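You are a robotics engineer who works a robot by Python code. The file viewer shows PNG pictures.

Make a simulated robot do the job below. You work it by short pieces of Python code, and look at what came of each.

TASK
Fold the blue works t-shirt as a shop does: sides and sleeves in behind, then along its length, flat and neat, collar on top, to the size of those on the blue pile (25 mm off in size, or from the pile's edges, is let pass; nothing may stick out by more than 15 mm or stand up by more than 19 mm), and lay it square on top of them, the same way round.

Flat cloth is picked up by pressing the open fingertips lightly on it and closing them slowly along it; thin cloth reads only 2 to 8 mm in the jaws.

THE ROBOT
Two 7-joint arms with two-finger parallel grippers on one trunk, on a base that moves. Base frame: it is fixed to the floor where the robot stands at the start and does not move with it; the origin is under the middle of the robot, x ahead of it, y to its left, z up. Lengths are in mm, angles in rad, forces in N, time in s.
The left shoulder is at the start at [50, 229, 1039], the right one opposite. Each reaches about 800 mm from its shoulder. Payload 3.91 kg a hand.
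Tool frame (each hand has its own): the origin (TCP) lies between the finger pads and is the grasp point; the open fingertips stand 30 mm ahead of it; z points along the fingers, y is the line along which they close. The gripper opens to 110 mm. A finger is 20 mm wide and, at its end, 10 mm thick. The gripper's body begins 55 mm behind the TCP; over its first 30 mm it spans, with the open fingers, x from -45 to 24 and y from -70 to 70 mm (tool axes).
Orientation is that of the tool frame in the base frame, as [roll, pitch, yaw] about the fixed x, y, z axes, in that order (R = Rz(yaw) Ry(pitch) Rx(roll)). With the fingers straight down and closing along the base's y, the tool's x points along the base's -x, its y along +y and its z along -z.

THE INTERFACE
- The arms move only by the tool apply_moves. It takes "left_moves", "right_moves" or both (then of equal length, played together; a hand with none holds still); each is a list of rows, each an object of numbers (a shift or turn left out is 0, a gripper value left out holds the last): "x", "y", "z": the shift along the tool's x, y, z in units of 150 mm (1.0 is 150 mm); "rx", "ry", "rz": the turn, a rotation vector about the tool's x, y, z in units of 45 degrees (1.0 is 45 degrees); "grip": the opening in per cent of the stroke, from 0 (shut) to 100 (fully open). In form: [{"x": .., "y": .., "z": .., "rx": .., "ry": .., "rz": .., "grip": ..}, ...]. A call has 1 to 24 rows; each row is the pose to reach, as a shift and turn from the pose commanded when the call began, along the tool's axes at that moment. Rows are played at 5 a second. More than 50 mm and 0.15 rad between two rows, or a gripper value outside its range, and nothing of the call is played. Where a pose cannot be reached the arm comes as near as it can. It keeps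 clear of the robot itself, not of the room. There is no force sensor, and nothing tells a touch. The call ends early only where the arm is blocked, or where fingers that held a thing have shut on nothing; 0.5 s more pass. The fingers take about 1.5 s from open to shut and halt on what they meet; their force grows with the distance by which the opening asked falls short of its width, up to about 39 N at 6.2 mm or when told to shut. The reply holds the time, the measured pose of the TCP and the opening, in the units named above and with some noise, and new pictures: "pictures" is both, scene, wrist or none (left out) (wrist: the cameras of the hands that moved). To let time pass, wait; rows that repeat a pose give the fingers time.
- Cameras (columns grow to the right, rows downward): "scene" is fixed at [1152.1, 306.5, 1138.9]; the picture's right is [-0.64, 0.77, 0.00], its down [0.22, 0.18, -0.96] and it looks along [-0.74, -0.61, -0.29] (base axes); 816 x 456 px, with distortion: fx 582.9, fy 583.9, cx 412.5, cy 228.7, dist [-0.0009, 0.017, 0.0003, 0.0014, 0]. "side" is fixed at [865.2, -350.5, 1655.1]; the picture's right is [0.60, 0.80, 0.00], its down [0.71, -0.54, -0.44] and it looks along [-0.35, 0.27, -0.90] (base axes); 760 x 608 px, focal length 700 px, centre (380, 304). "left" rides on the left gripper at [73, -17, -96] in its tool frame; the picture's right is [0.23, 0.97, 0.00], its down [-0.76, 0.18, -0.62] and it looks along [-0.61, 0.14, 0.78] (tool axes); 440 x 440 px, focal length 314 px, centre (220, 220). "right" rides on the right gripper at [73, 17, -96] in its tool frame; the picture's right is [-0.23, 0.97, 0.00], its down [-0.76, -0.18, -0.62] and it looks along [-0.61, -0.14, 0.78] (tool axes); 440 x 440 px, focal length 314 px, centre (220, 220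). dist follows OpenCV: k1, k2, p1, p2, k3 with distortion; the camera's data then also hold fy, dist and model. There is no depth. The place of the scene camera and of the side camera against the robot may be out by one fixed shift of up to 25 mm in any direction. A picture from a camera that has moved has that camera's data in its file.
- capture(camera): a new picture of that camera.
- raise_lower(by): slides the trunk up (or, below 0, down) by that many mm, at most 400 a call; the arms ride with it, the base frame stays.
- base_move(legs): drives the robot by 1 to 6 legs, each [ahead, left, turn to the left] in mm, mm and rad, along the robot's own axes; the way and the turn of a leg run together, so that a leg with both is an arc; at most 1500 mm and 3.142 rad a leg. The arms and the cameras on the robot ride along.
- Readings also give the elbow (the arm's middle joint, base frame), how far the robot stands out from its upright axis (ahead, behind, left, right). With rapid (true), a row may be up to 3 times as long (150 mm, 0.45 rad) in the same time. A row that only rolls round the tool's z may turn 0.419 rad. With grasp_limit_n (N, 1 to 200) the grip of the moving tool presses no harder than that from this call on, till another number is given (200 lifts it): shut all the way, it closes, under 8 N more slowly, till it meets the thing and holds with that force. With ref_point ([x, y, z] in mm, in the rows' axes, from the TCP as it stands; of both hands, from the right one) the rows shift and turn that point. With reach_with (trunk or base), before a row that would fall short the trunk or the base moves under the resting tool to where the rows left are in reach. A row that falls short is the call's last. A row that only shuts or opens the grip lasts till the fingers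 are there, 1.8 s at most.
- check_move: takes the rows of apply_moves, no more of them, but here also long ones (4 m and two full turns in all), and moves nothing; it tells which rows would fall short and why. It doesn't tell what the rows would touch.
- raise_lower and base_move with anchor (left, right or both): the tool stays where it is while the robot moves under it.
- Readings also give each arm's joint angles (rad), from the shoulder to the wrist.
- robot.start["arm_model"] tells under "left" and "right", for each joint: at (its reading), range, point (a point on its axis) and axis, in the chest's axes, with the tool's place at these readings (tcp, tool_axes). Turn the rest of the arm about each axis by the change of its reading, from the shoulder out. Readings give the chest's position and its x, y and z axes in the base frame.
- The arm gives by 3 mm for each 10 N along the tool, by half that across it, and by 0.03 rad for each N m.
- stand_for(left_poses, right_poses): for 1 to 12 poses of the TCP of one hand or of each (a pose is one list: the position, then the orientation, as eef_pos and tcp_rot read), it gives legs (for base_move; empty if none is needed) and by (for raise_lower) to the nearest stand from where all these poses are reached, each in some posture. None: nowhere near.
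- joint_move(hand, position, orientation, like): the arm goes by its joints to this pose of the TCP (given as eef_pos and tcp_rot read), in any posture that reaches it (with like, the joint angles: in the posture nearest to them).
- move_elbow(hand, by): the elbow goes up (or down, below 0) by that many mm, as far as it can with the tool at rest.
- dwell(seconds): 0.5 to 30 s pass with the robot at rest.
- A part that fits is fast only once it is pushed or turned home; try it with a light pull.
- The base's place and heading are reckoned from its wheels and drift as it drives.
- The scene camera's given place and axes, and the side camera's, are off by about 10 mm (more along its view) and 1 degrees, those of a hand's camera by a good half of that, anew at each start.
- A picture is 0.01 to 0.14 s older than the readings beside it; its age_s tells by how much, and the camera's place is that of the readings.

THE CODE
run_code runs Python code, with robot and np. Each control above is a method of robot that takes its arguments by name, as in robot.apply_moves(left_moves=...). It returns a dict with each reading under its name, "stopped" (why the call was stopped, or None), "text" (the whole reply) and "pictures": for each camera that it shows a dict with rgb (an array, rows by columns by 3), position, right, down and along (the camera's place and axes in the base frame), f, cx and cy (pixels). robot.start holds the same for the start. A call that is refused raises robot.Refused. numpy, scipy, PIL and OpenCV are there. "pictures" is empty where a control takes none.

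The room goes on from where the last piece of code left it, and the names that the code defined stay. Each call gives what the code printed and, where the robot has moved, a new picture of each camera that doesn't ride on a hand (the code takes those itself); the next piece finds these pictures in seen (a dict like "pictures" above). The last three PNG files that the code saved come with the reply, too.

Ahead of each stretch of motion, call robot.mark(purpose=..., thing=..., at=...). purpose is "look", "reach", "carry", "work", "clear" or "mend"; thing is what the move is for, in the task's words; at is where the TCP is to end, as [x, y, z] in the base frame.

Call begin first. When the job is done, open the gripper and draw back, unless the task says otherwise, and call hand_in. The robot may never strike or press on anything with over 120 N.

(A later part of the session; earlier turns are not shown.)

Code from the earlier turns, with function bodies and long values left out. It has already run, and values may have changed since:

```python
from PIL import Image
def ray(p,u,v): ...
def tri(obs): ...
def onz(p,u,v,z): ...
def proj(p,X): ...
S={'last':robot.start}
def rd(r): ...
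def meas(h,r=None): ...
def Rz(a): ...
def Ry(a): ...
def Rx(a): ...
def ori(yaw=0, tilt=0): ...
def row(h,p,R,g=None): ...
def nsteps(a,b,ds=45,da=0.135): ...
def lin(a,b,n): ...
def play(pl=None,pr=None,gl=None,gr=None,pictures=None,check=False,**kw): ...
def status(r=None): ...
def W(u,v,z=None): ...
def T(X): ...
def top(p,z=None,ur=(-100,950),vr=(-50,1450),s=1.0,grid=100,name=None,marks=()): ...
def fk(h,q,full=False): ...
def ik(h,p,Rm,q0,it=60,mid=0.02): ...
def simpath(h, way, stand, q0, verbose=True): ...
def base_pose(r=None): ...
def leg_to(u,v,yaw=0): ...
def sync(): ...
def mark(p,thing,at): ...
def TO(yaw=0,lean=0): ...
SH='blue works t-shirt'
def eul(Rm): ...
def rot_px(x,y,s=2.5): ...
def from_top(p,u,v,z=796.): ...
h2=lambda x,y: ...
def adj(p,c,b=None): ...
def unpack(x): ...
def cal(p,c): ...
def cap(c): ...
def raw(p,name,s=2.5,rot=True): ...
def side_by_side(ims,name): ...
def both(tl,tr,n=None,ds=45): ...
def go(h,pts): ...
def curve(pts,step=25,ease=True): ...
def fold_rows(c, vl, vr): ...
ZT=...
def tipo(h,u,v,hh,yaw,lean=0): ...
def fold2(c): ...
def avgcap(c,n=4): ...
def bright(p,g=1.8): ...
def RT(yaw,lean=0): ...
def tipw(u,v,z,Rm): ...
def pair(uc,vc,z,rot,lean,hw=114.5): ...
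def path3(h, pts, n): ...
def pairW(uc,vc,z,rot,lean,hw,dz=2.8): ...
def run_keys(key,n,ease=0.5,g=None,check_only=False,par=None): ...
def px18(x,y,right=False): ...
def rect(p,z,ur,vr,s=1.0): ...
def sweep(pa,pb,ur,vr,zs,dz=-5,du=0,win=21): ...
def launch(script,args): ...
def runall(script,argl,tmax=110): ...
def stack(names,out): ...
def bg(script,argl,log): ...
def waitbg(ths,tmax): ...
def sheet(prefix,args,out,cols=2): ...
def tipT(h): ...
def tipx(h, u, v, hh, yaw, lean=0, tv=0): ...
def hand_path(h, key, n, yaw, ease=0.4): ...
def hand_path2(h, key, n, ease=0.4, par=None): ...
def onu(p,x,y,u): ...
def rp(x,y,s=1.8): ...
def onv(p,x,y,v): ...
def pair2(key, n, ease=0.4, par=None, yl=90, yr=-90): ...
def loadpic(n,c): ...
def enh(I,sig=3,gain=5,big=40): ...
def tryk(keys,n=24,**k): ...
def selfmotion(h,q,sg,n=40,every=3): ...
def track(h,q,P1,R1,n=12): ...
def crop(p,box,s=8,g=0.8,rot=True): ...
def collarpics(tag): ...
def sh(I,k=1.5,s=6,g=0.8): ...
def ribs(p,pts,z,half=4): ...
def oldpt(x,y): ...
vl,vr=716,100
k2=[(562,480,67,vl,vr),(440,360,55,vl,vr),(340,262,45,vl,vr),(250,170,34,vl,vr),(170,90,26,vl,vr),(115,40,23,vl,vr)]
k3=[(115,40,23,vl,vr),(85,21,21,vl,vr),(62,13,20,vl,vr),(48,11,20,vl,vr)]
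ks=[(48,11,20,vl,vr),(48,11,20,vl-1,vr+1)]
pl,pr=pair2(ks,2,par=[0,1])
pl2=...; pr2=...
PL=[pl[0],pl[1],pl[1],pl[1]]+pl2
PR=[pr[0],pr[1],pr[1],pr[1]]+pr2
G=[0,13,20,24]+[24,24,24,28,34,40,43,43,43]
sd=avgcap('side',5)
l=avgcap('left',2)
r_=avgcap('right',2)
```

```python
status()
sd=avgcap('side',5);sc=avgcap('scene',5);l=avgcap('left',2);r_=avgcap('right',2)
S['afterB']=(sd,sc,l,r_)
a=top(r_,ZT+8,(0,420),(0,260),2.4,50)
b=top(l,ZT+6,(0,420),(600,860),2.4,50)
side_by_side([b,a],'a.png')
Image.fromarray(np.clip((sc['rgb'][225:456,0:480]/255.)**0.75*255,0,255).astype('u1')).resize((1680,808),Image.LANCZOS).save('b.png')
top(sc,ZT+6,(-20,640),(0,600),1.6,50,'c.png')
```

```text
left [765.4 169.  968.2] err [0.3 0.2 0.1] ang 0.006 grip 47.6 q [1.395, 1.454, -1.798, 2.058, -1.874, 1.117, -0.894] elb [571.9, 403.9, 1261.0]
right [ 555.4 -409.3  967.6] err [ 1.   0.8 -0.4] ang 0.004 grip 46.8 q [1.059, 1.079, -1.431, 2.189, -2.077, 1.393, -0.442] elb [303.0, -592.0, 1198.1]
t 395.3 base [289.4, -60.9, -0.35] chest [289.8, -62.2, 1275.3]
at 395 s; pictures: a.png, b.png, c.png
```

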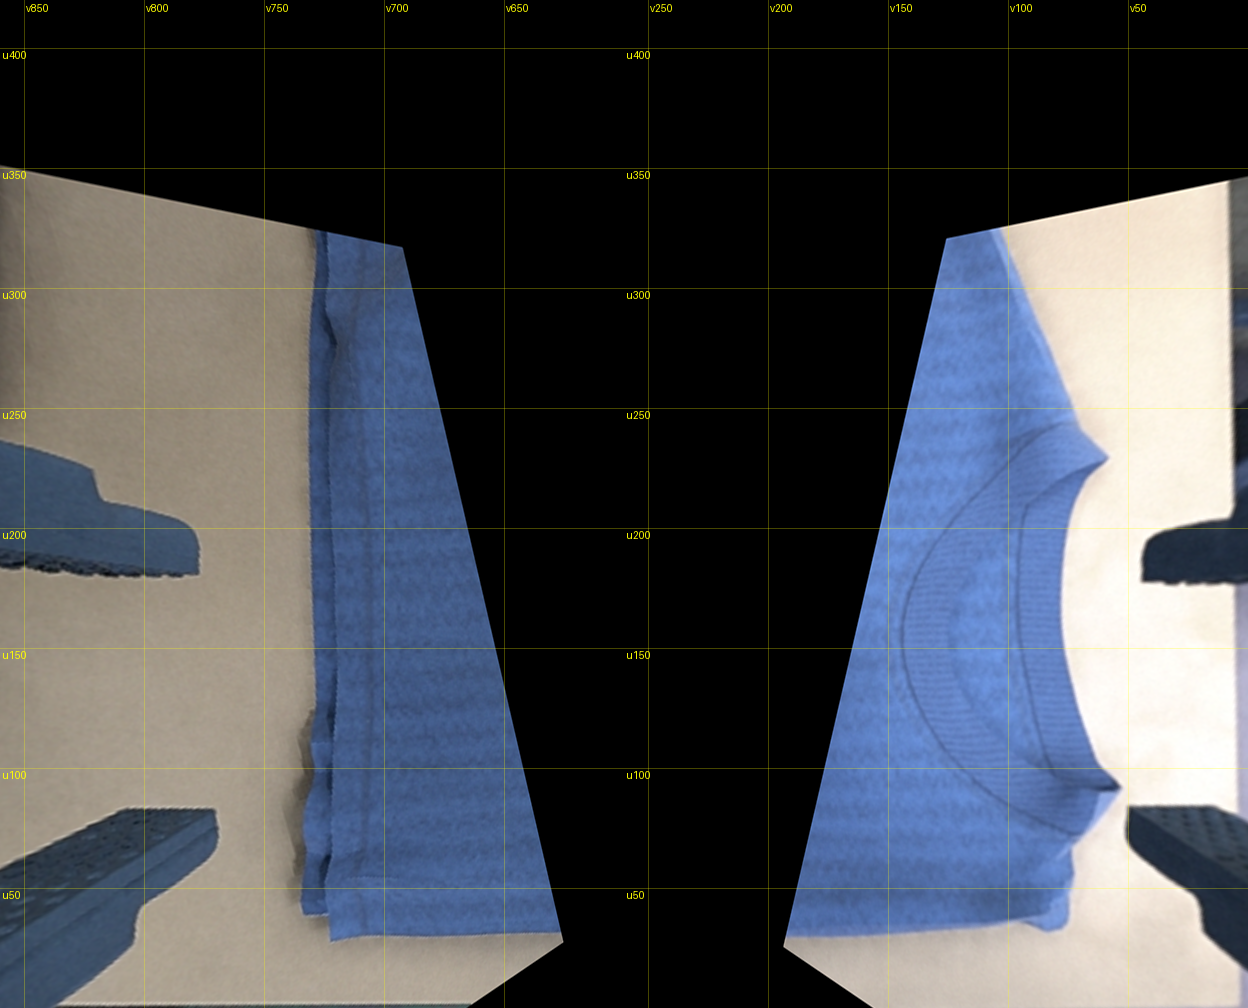

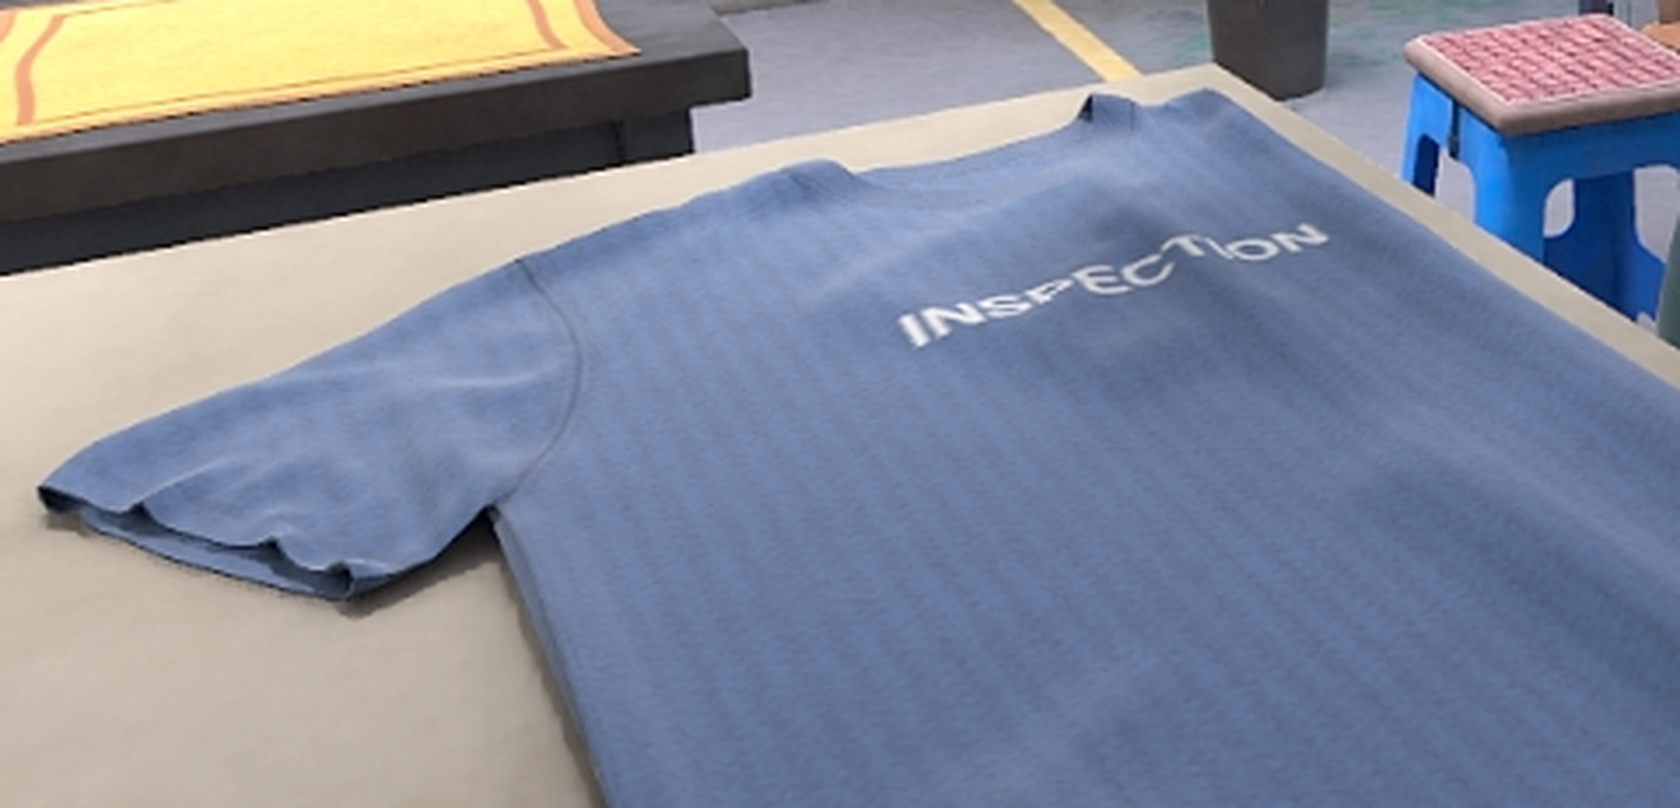

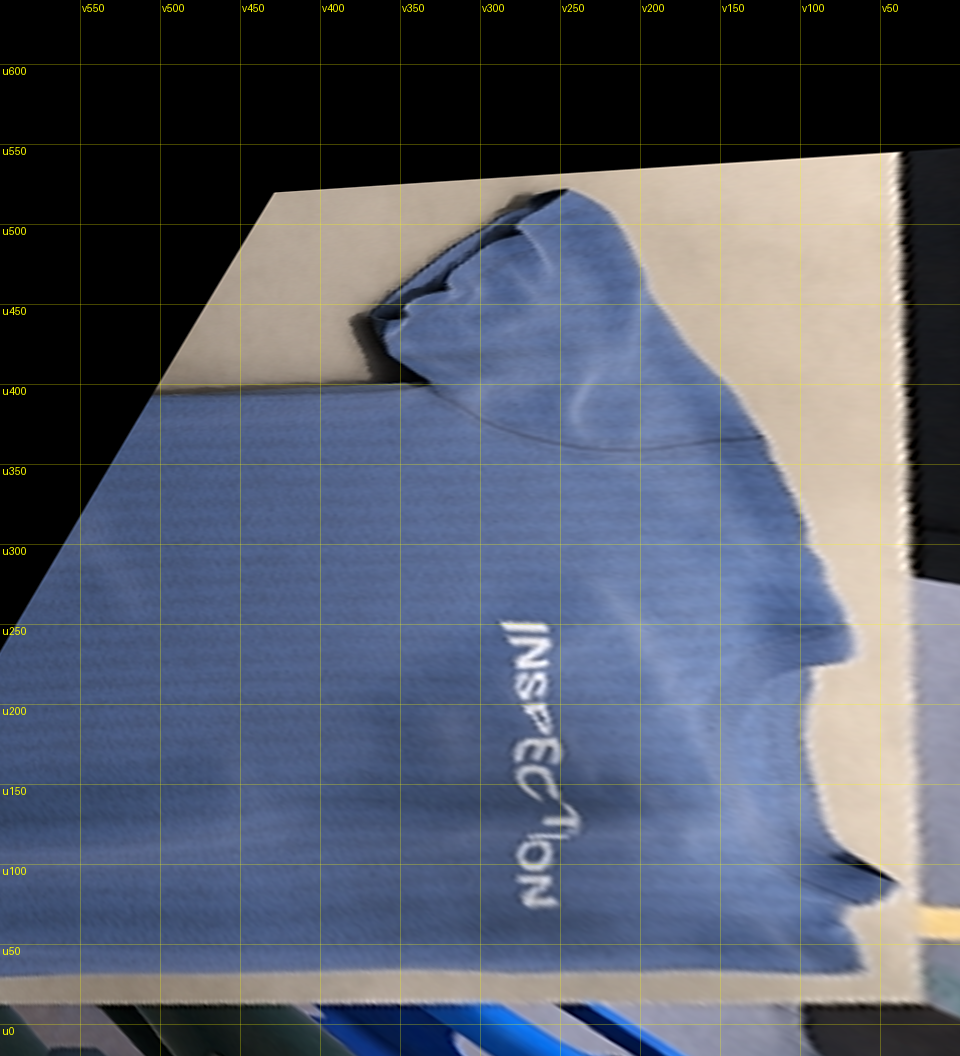

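```python
uA=297;vlA,vrA=704,116
mark('reach',SH,W(uA,410,835))
ka=[(130,135,8,716,100),(220,115,4,710,108),(285,75,0,705,115),(uA,45,0,vlA,vrA)]
print(tryk(ka,9,ease=0.7))
print(tryk(ka+[(uA,-2.5,0,vlA,vrA)],12))
```

```text
every row is in reach
every row is in reach
at 395 s; pictures: scene, side
```

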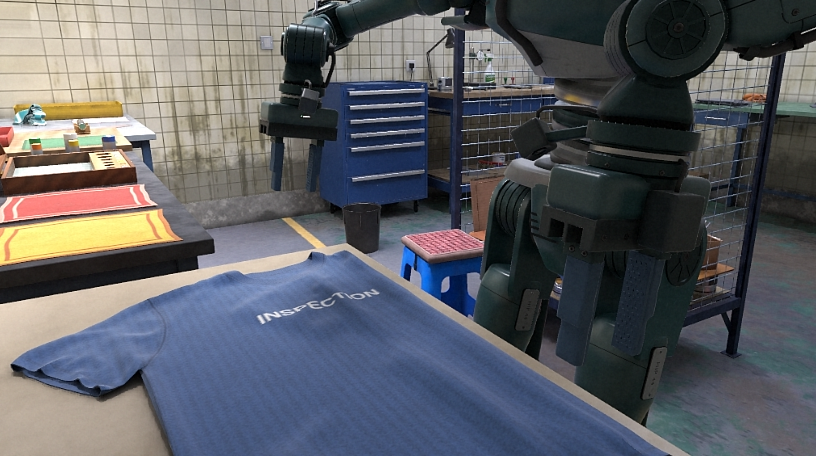

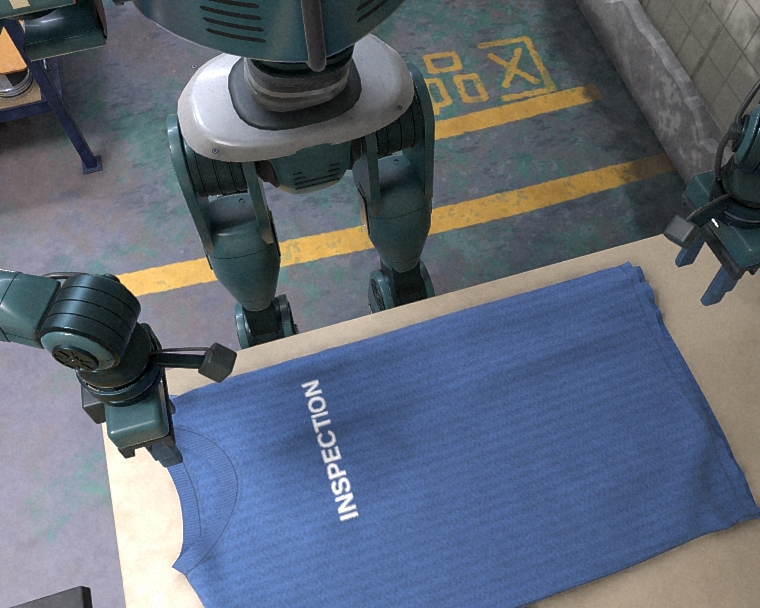

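```python
pl,pr=pair2(ka,9,ease=0.7)
r=play(pl,pr,43,43);status()
sd=avgcap('side',5);l=avgcap('left',3);r_=avgcap('right',3)
S['preA']=(sd,l,r_)
mk=[(uA-24,vrA),(uA+24,vrA),(uA-24,vlA),(uA+24,vlA)]
a=top(r_,ZT+6,(120,480),(0,220),2.8,50,marks=mk)
b=top(l,ZT+6,(120,480),(600,820),2.8,50,marks=mk)
side_by_side([b,a],'a.png')
side_by_side([raw(l,None,1.8),raw(r_,None,1.8)],'b.png')
top(sd,ZT+7,(-20,480),(0,800),1.7,50,'c.png')
```

```text
left [921.5  98.7 878. ] err [-0.4 -0.3 -0.4] ang 0.006 grip 47.6 q [1.265, 0.773, -1.758, 1.059, -1.571, 1.11, -1.264] elb [695.0, 249.1, 1200.0]
right [ 721.6 -452.9  878. ] err [ 0.8  0.7 -0.3] ang 0.002 grip 46.8 q [1.107, 0.546, -1.449, 1.162, -1.89, 1.304, -0.939] elb [440.1, -515.0, 1153.1]
t 397.6 base [289.4, -60.9, -0.35] chest [289.9, -62.3, 1274.5]
at 398 s; pictures: scene, side, a.png, b.png, c.png
```

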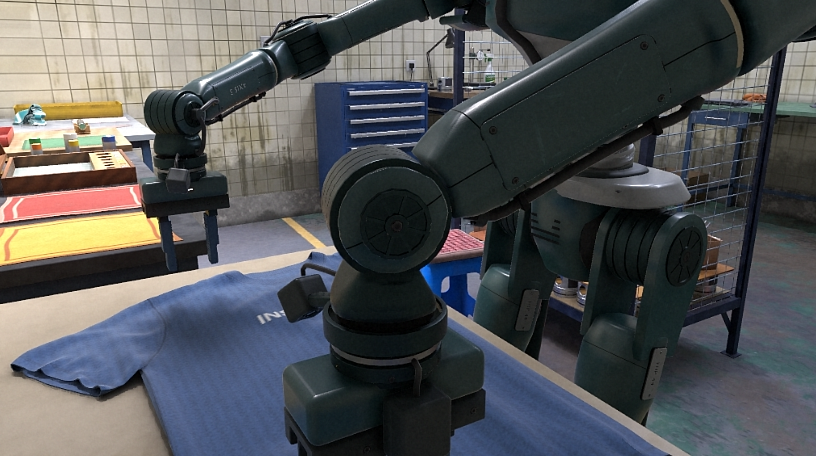

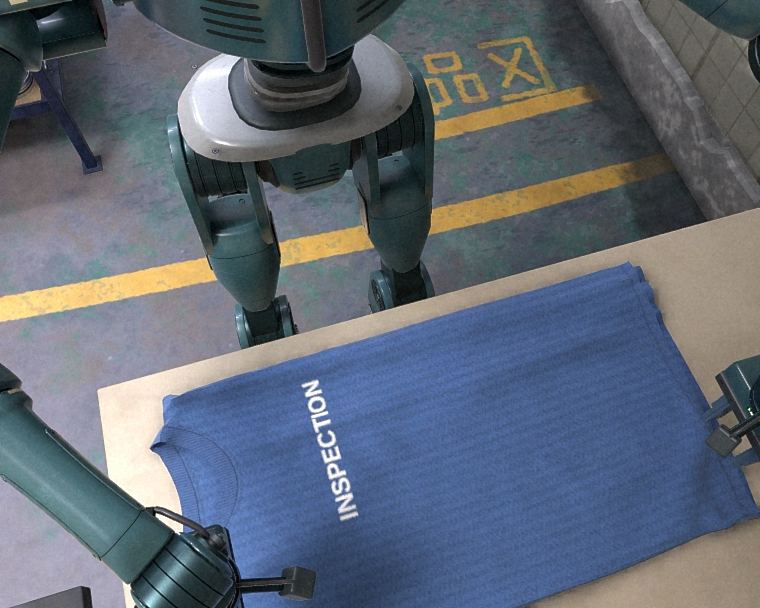

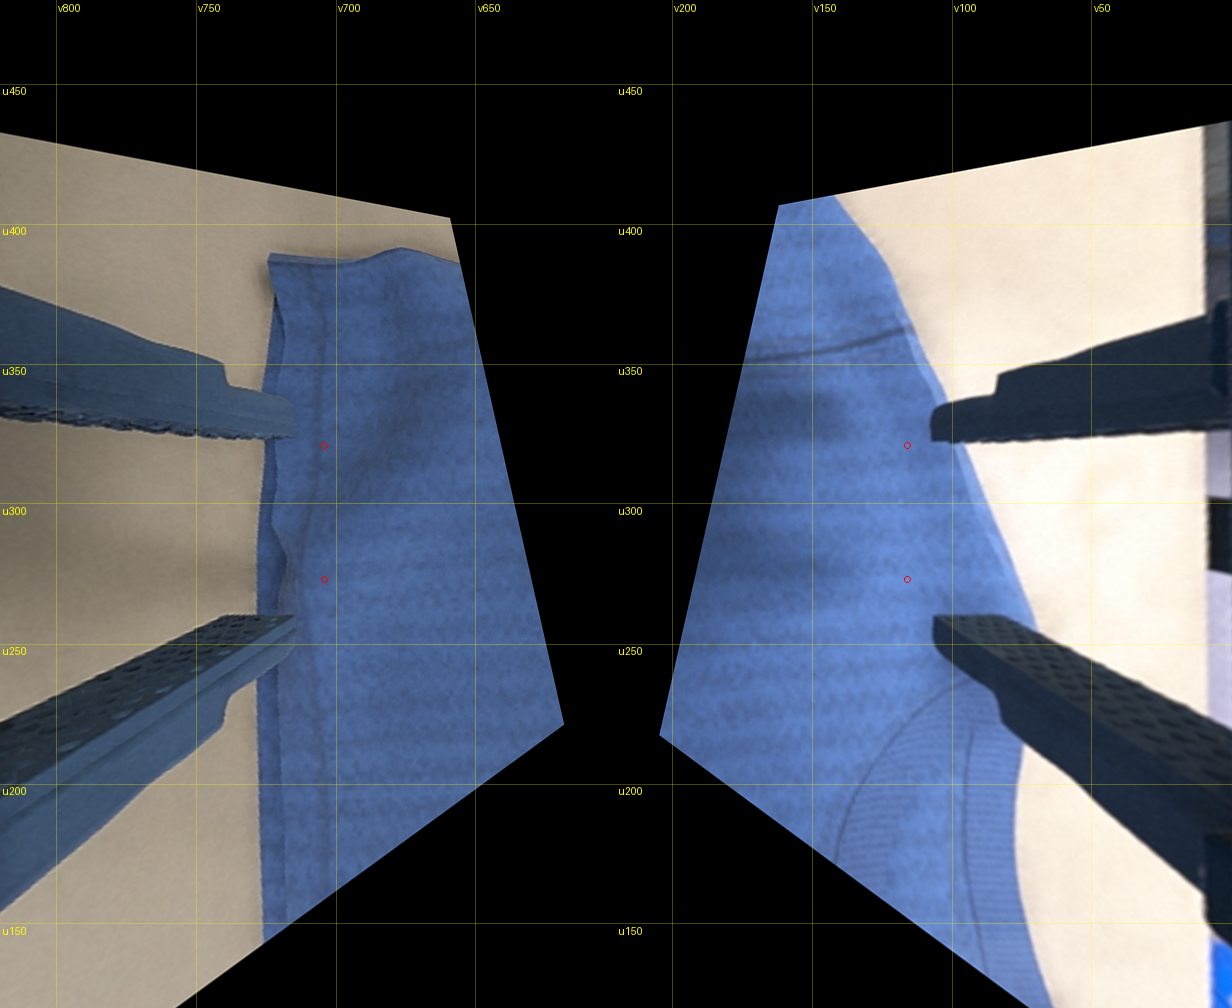

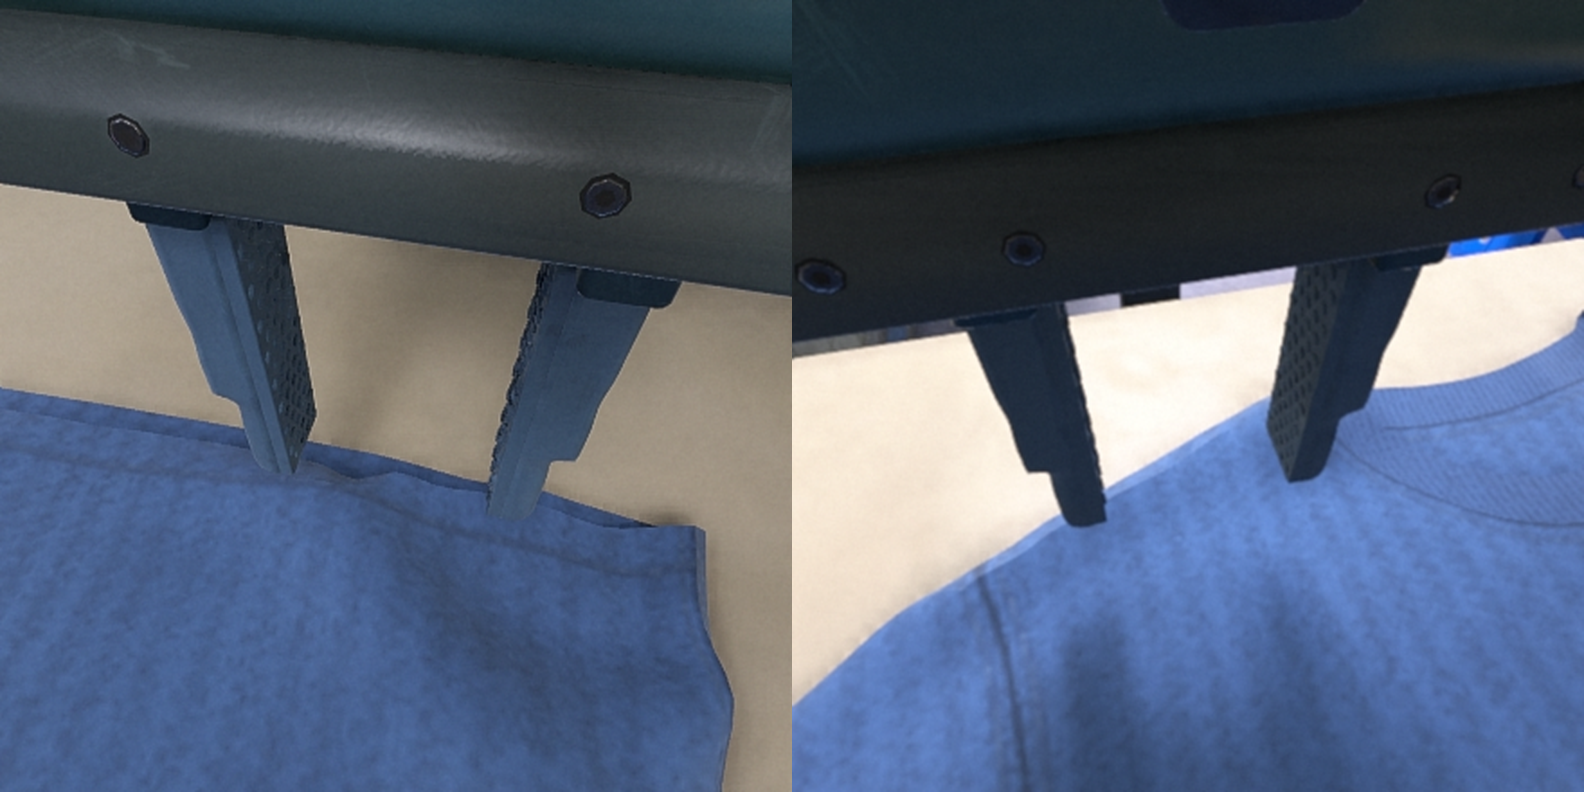

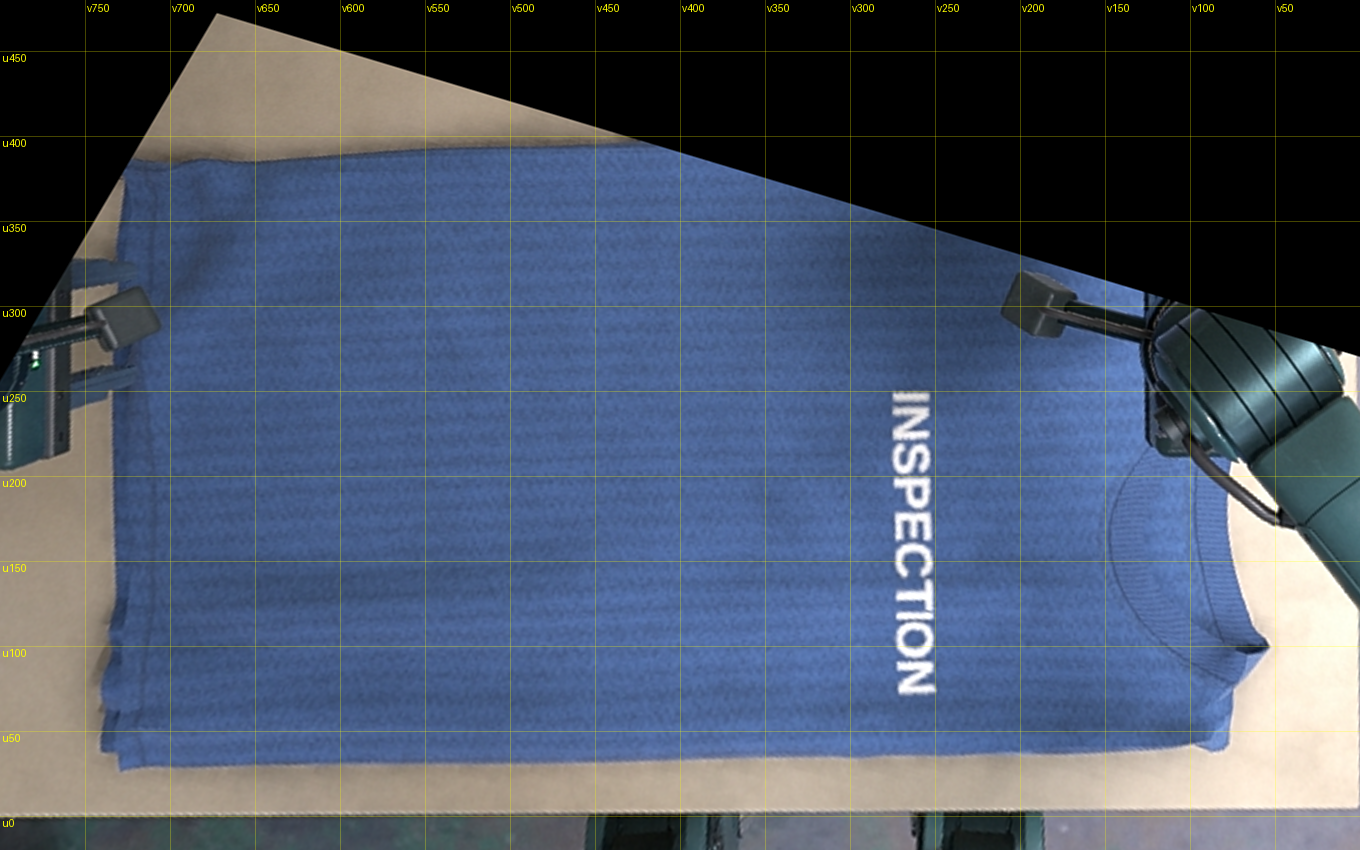

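```python
uA=288;vlA,vrA=702,107
mark('reach',SH,W(uA,405,833))
pl,pr=pair2([(297,45,0,704,116),(290,20,0,702.5,109),(uA,6,0,vlA,vrA),(uA,-2.5,0,vlA,vrA)],6,ease=0.7)
G=[43]*6+[43,37,32,26,20,14,0,0,0]
PL=pl+[pl[-1]]*9;PR=pr+[pr[-1]]*9
r=play(PL,PR,G,G);status()
l=avgcap('left',2);r_=avgcap('right',2)
side_by_side([raw(l,None,1.8),raw(r_,None,1.8)],'b.png')
```

```text
left [914.2  99.7 836.4] err [ 1.5 -0.5  5.5] ang 0.006 grip 4.3 q [1.18, 0.721, -1.756, 0.97, -1.571, 1.037, -1.293] elb [693.2, 236.0, 1177.0]
right [ 709.6 -459.2  831.2] err [ 0.4 -0.2  0.4] ang 0.006 grip 3.5 q [1.035, 0.524, -1.47, 1.079, -1.915, 1.206, -0.979] elb [436.0, -507.1, 1134.1]
t 411.5 base [289.4, -60.9, -0.35] chest [288.5, -62.2, 1274.6]
at 412 s; pictures: scene, side, b.png
```

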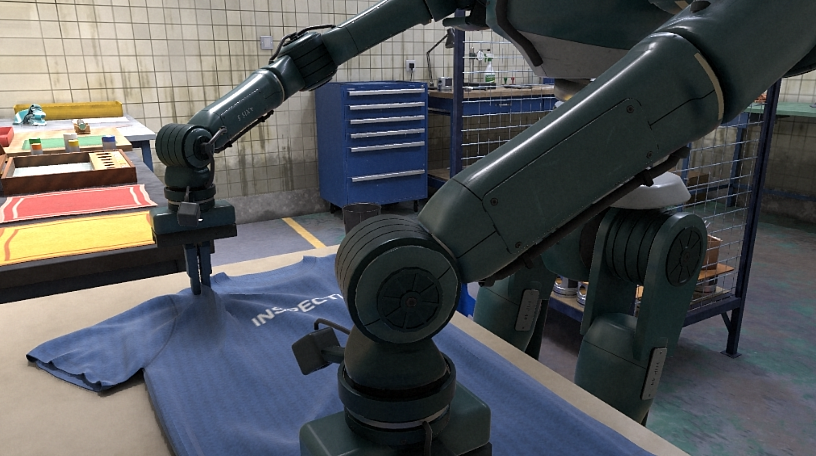

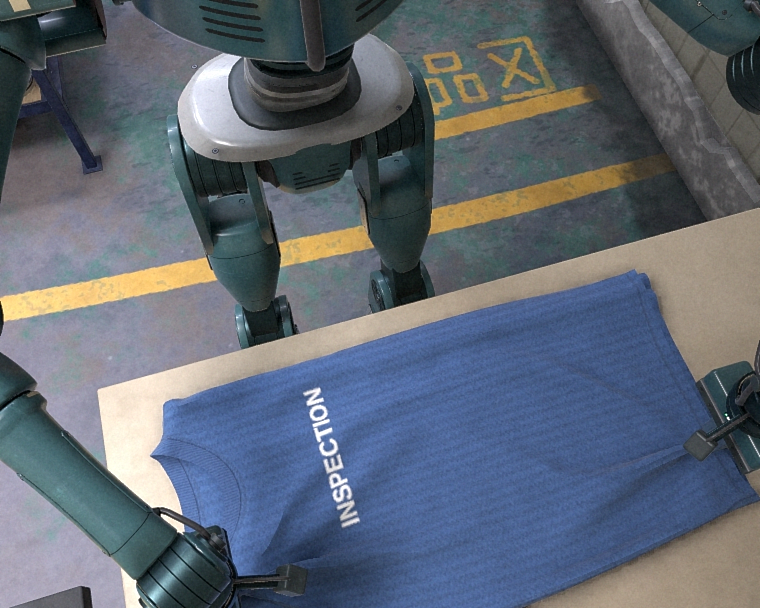

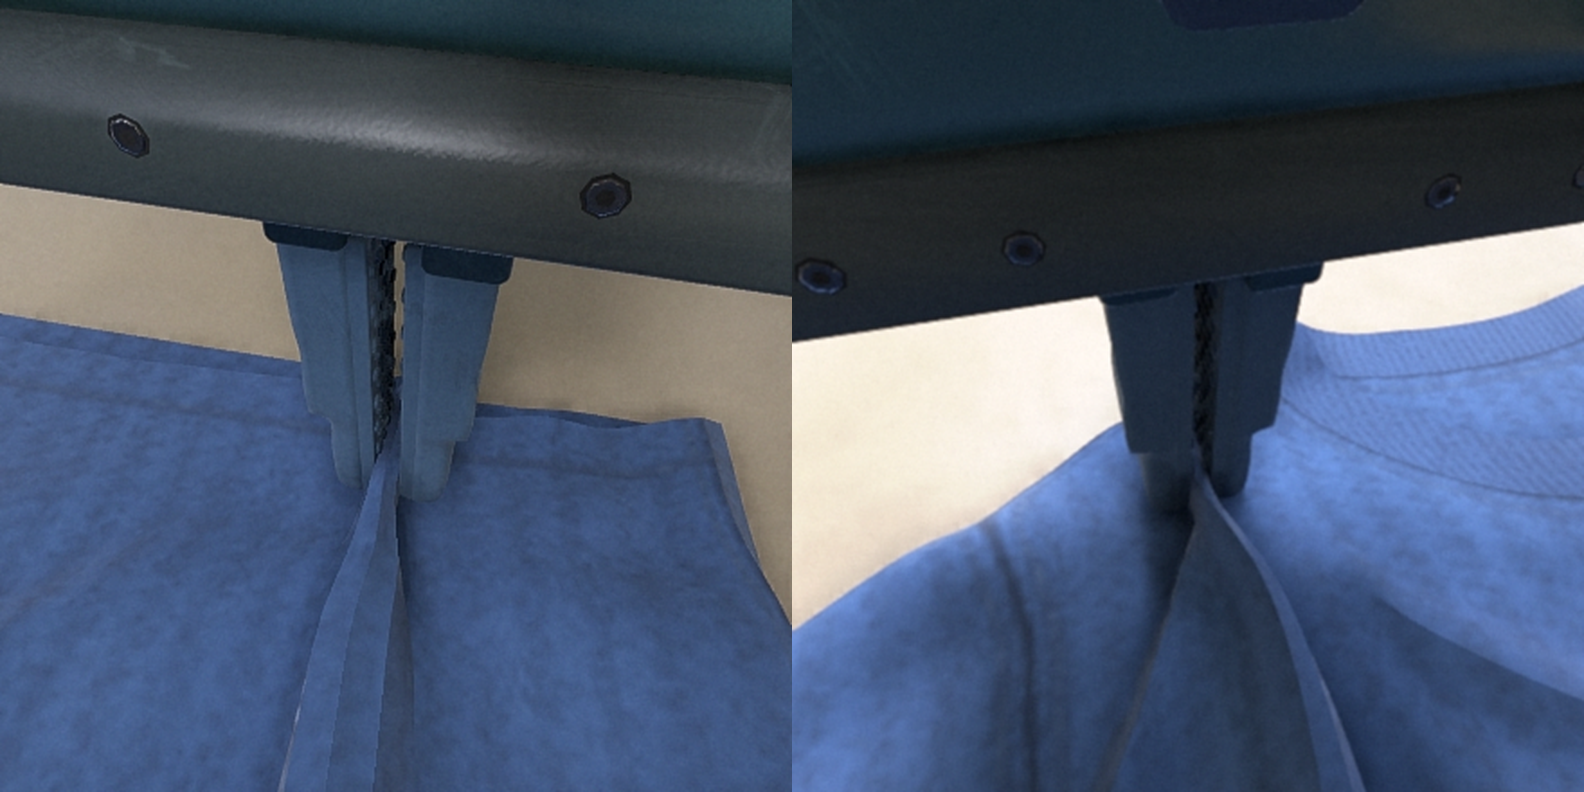

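```python
mark('work',SH,W(70,404,1075))
ku=[(uA,-2.5,0,702,107),(283,22,1,704,105),(274,52,3,707,102),(254,108,7,711,98),(208,175,12,712,96),(158,213,16,712,96),(105,235,20,712,96),(72,240,22,712,96)]
print(tryk(ku,20,ease=0.7))
kd=[(72,240,22,712,96),(120,190,16,712,96),(180,128,9,712,96),(235,68,3,712,96),(272,28,-3,712,96),(292,13,-6,712,96),(305,10,-6,712,96)]
print(tryk(ku+kd[1:],24,ease=0.))
```

```text
right hand would fall short: row 17, 18, 19, 20 (row 17: joint 4 at its end (1 is at the shoulder); short by 6.0 mm and 0.0 rad; the last pose is in r
right hand would fall short: row 12, 13 (row 12: joint 4 at its end (1 is at the shoulder); short by 31.0 mm and 0.035 rad; another posture of the arm
at 412 s; pictures: scene, side
```

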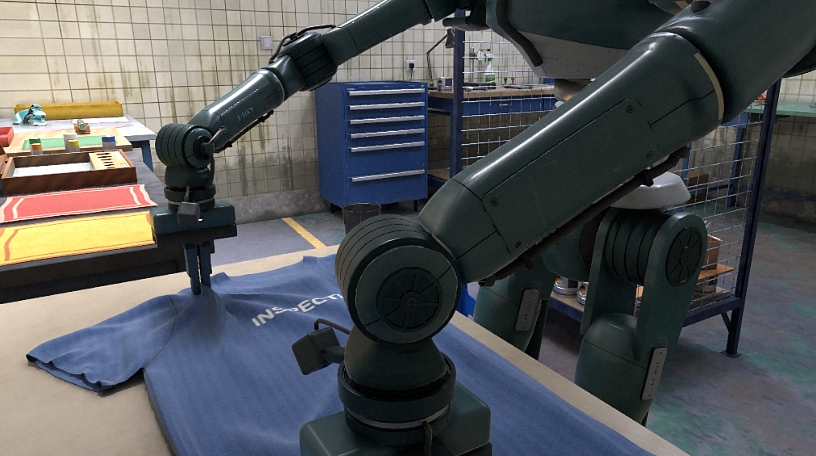

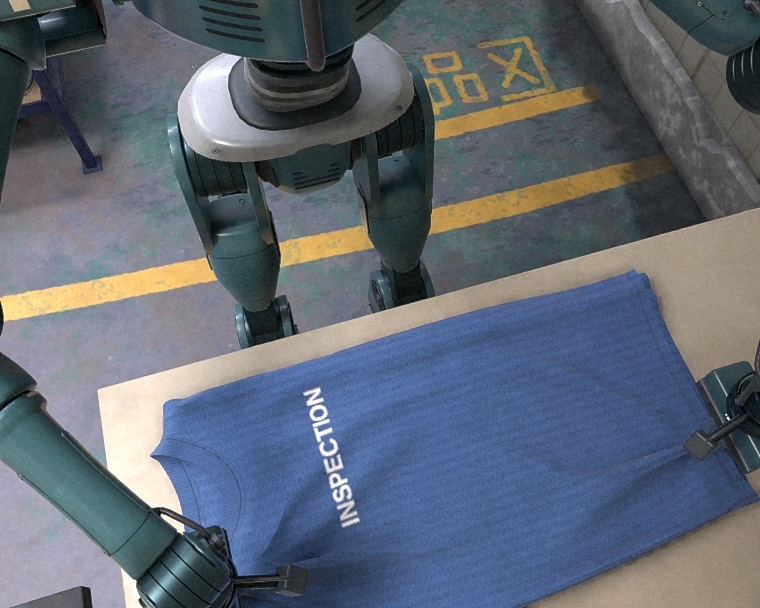

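```python
for L in (8,0,-8):
    ku=[(uA,-2.5,0,702,107),(283,22,0,704,105),(274,52,0,707,102),(254,108,0,711,98),(208,175,L*.3,712,96),(158,213,L*.6,712,96),(105,235,L*.9,712,96),(72,240,L,712,96)]
    kd=[(72,240,L,712,96),(120,190,L*.7,712,96),(180,128,L*.3-2,712,96),(235,68,-4,712,96),(272,28,-6,712,96),(292,13,-6,712,96),(305,10,-6,712,96)]
    print(L,tryk(ku,20,ease=0.7),'||',tryk(ku+kd[1:],24,ease=0.))
```

```text
8 every row is in reach || every row is in reach
0 every row is in reach || every row is in reach
-8 every row is in reach || every row is in reach
at 412 s; pictures: scene, side
```

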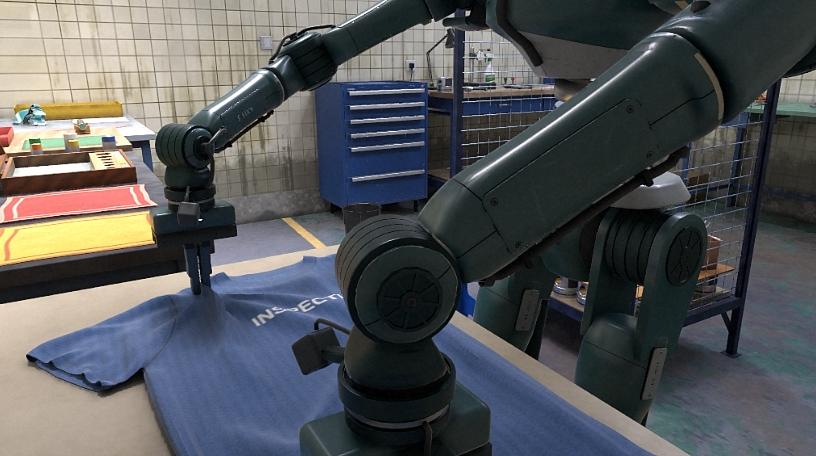

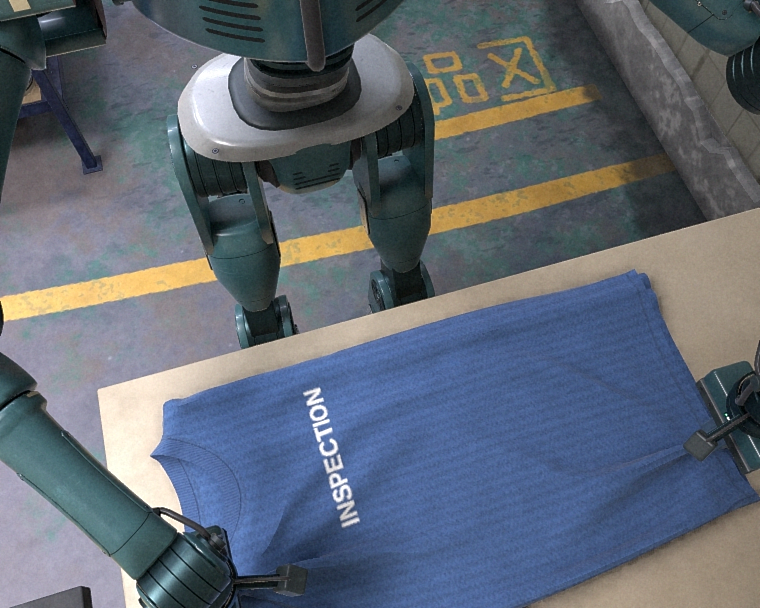

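```python
ku=[(uA,-2.5,0,702,107),(283,22,0,704,105),(274,52,0,707,102),(254,108,0,711,98),(210,176,0,712,96),(160,216,0,712,96),(100,240,0,712,96)]
pl,pr=pair2(ku,20,ease=0.7)
r=play(pl,pr,0,0);status()
sd=avgcap('side',4);sc=avgcap('scene',4);l=avgcap('left',2);r_=avgcap('right',2)
side_by_side([raw(l,None,1.6),raw(r_,None,1.6)],'b.png')
Image.fromarray(np.clip((sc['rgb'][60:456,150:720]/255.)**0.7*255,0,255).astype('u1')).resize((1425,990),Image.LANCZOS).save('a.png')
top(sd,ZT+4,(-60,350),(0,850),1.7,50,'c.png')
```

```text
left [ 739.   173.5 1072.9] err [-0.5 -0.4 -0.5] ang 0.004 grip 4.3 q [1.592, 1.515, -1.635, 2.152, -1.599, 1.532, -0.929] elb [557.0, 412.1, 1275.0]
right [ 530.4 -404.7 1072.3] err [ 1.6  0.3 -1. ] ang 0.005 grip 3.5 q [1.271, 1.119, -1.283, 2.267, -1.658, 1.669, -0.45] elb [303.0, -598.9, 1235.2]
t 416.0 base [289.4, -60.9, -0.35] chest [290.0, -62.1, 1275.2]
at 417 s; pictures: scene, side, b.png, a.png, c.png
```

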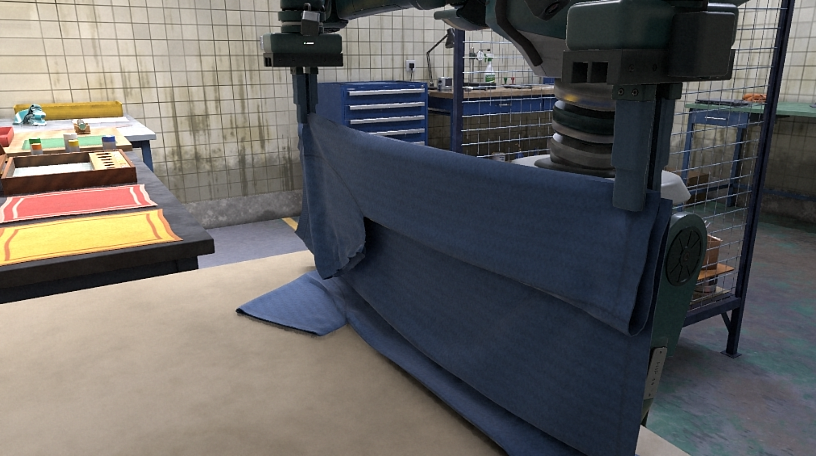

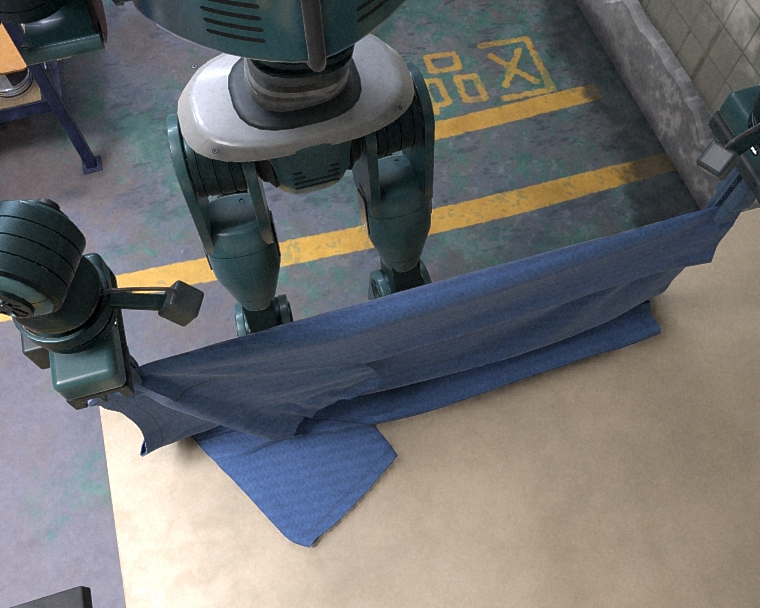

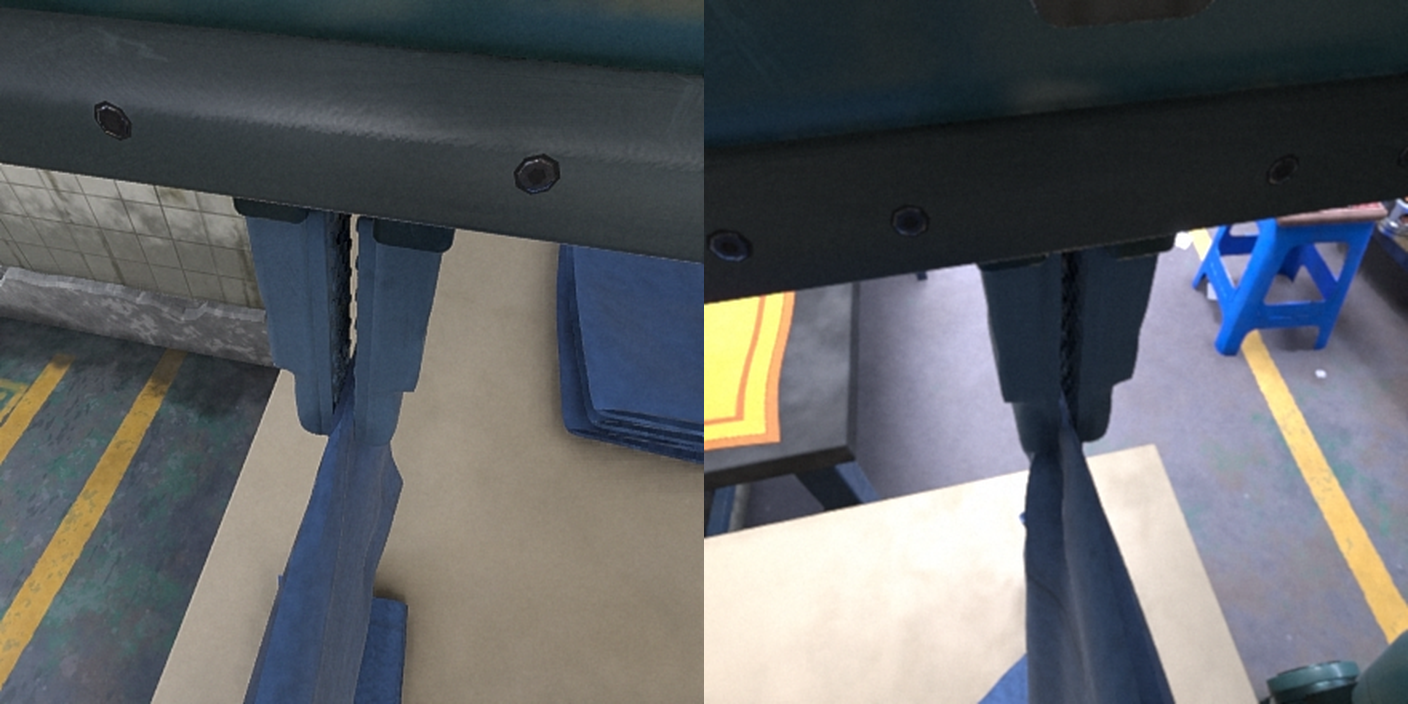

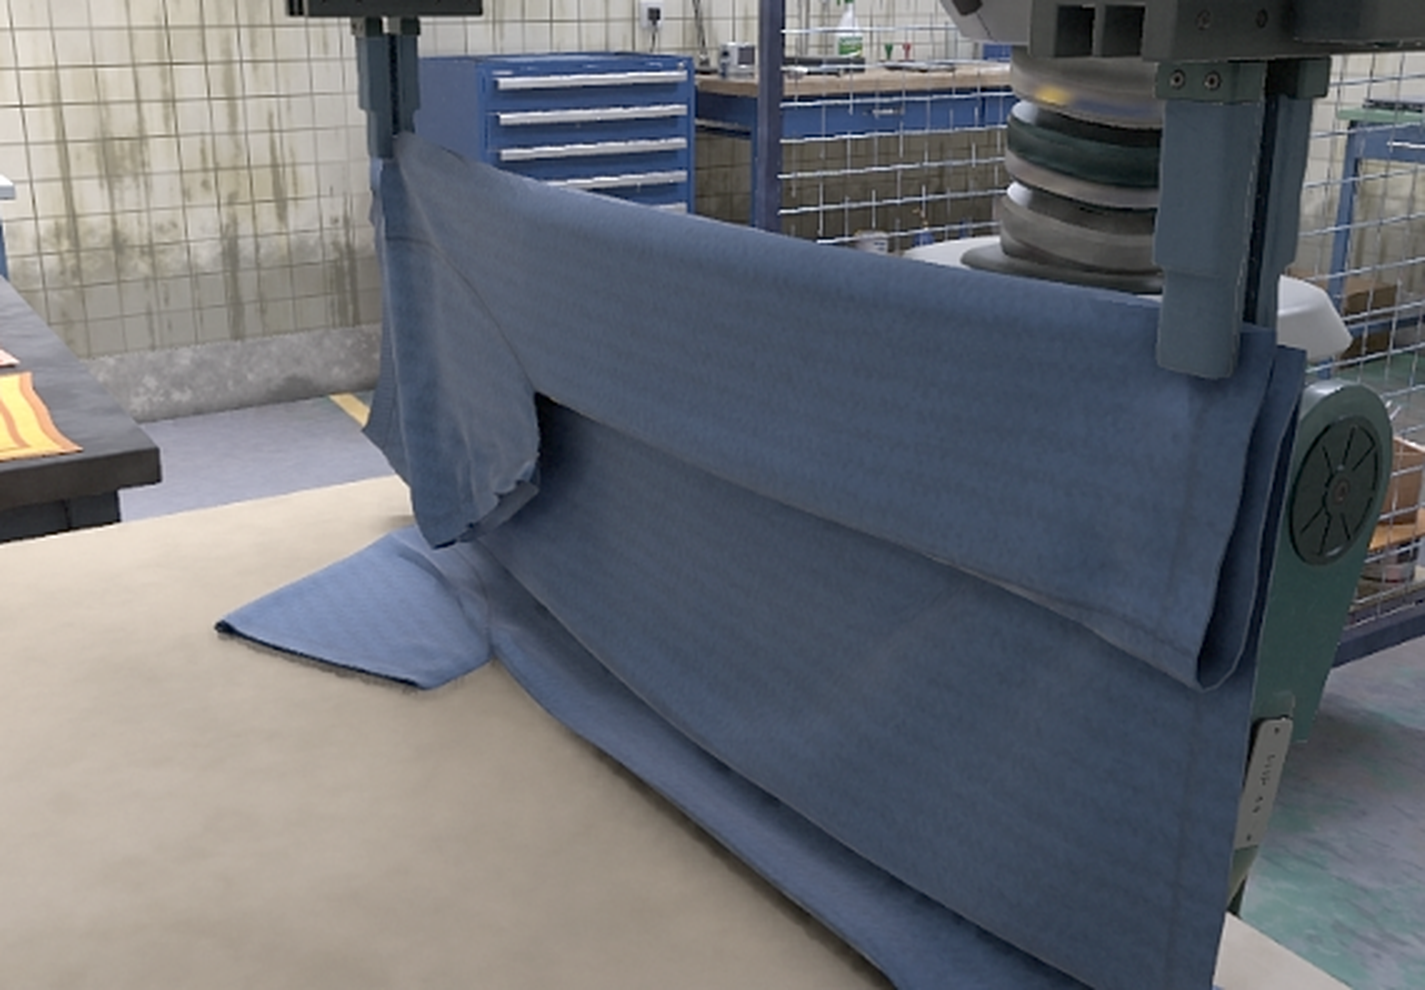

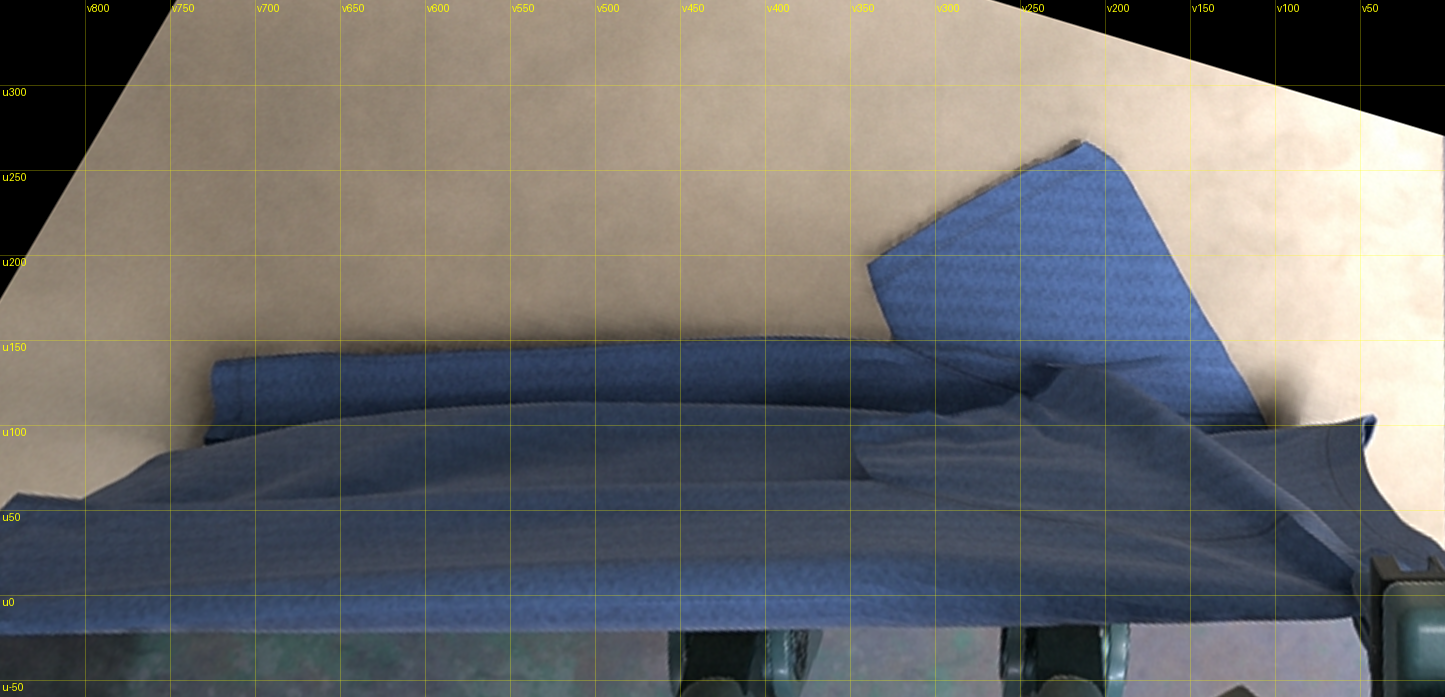

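```python
side_by_side([crop(sd,(220,340,420,480),5,20),crop(sc,(280,200,400,300),7,20)],'a.png')
```

```text
at 417 s; pictures: a.png
```

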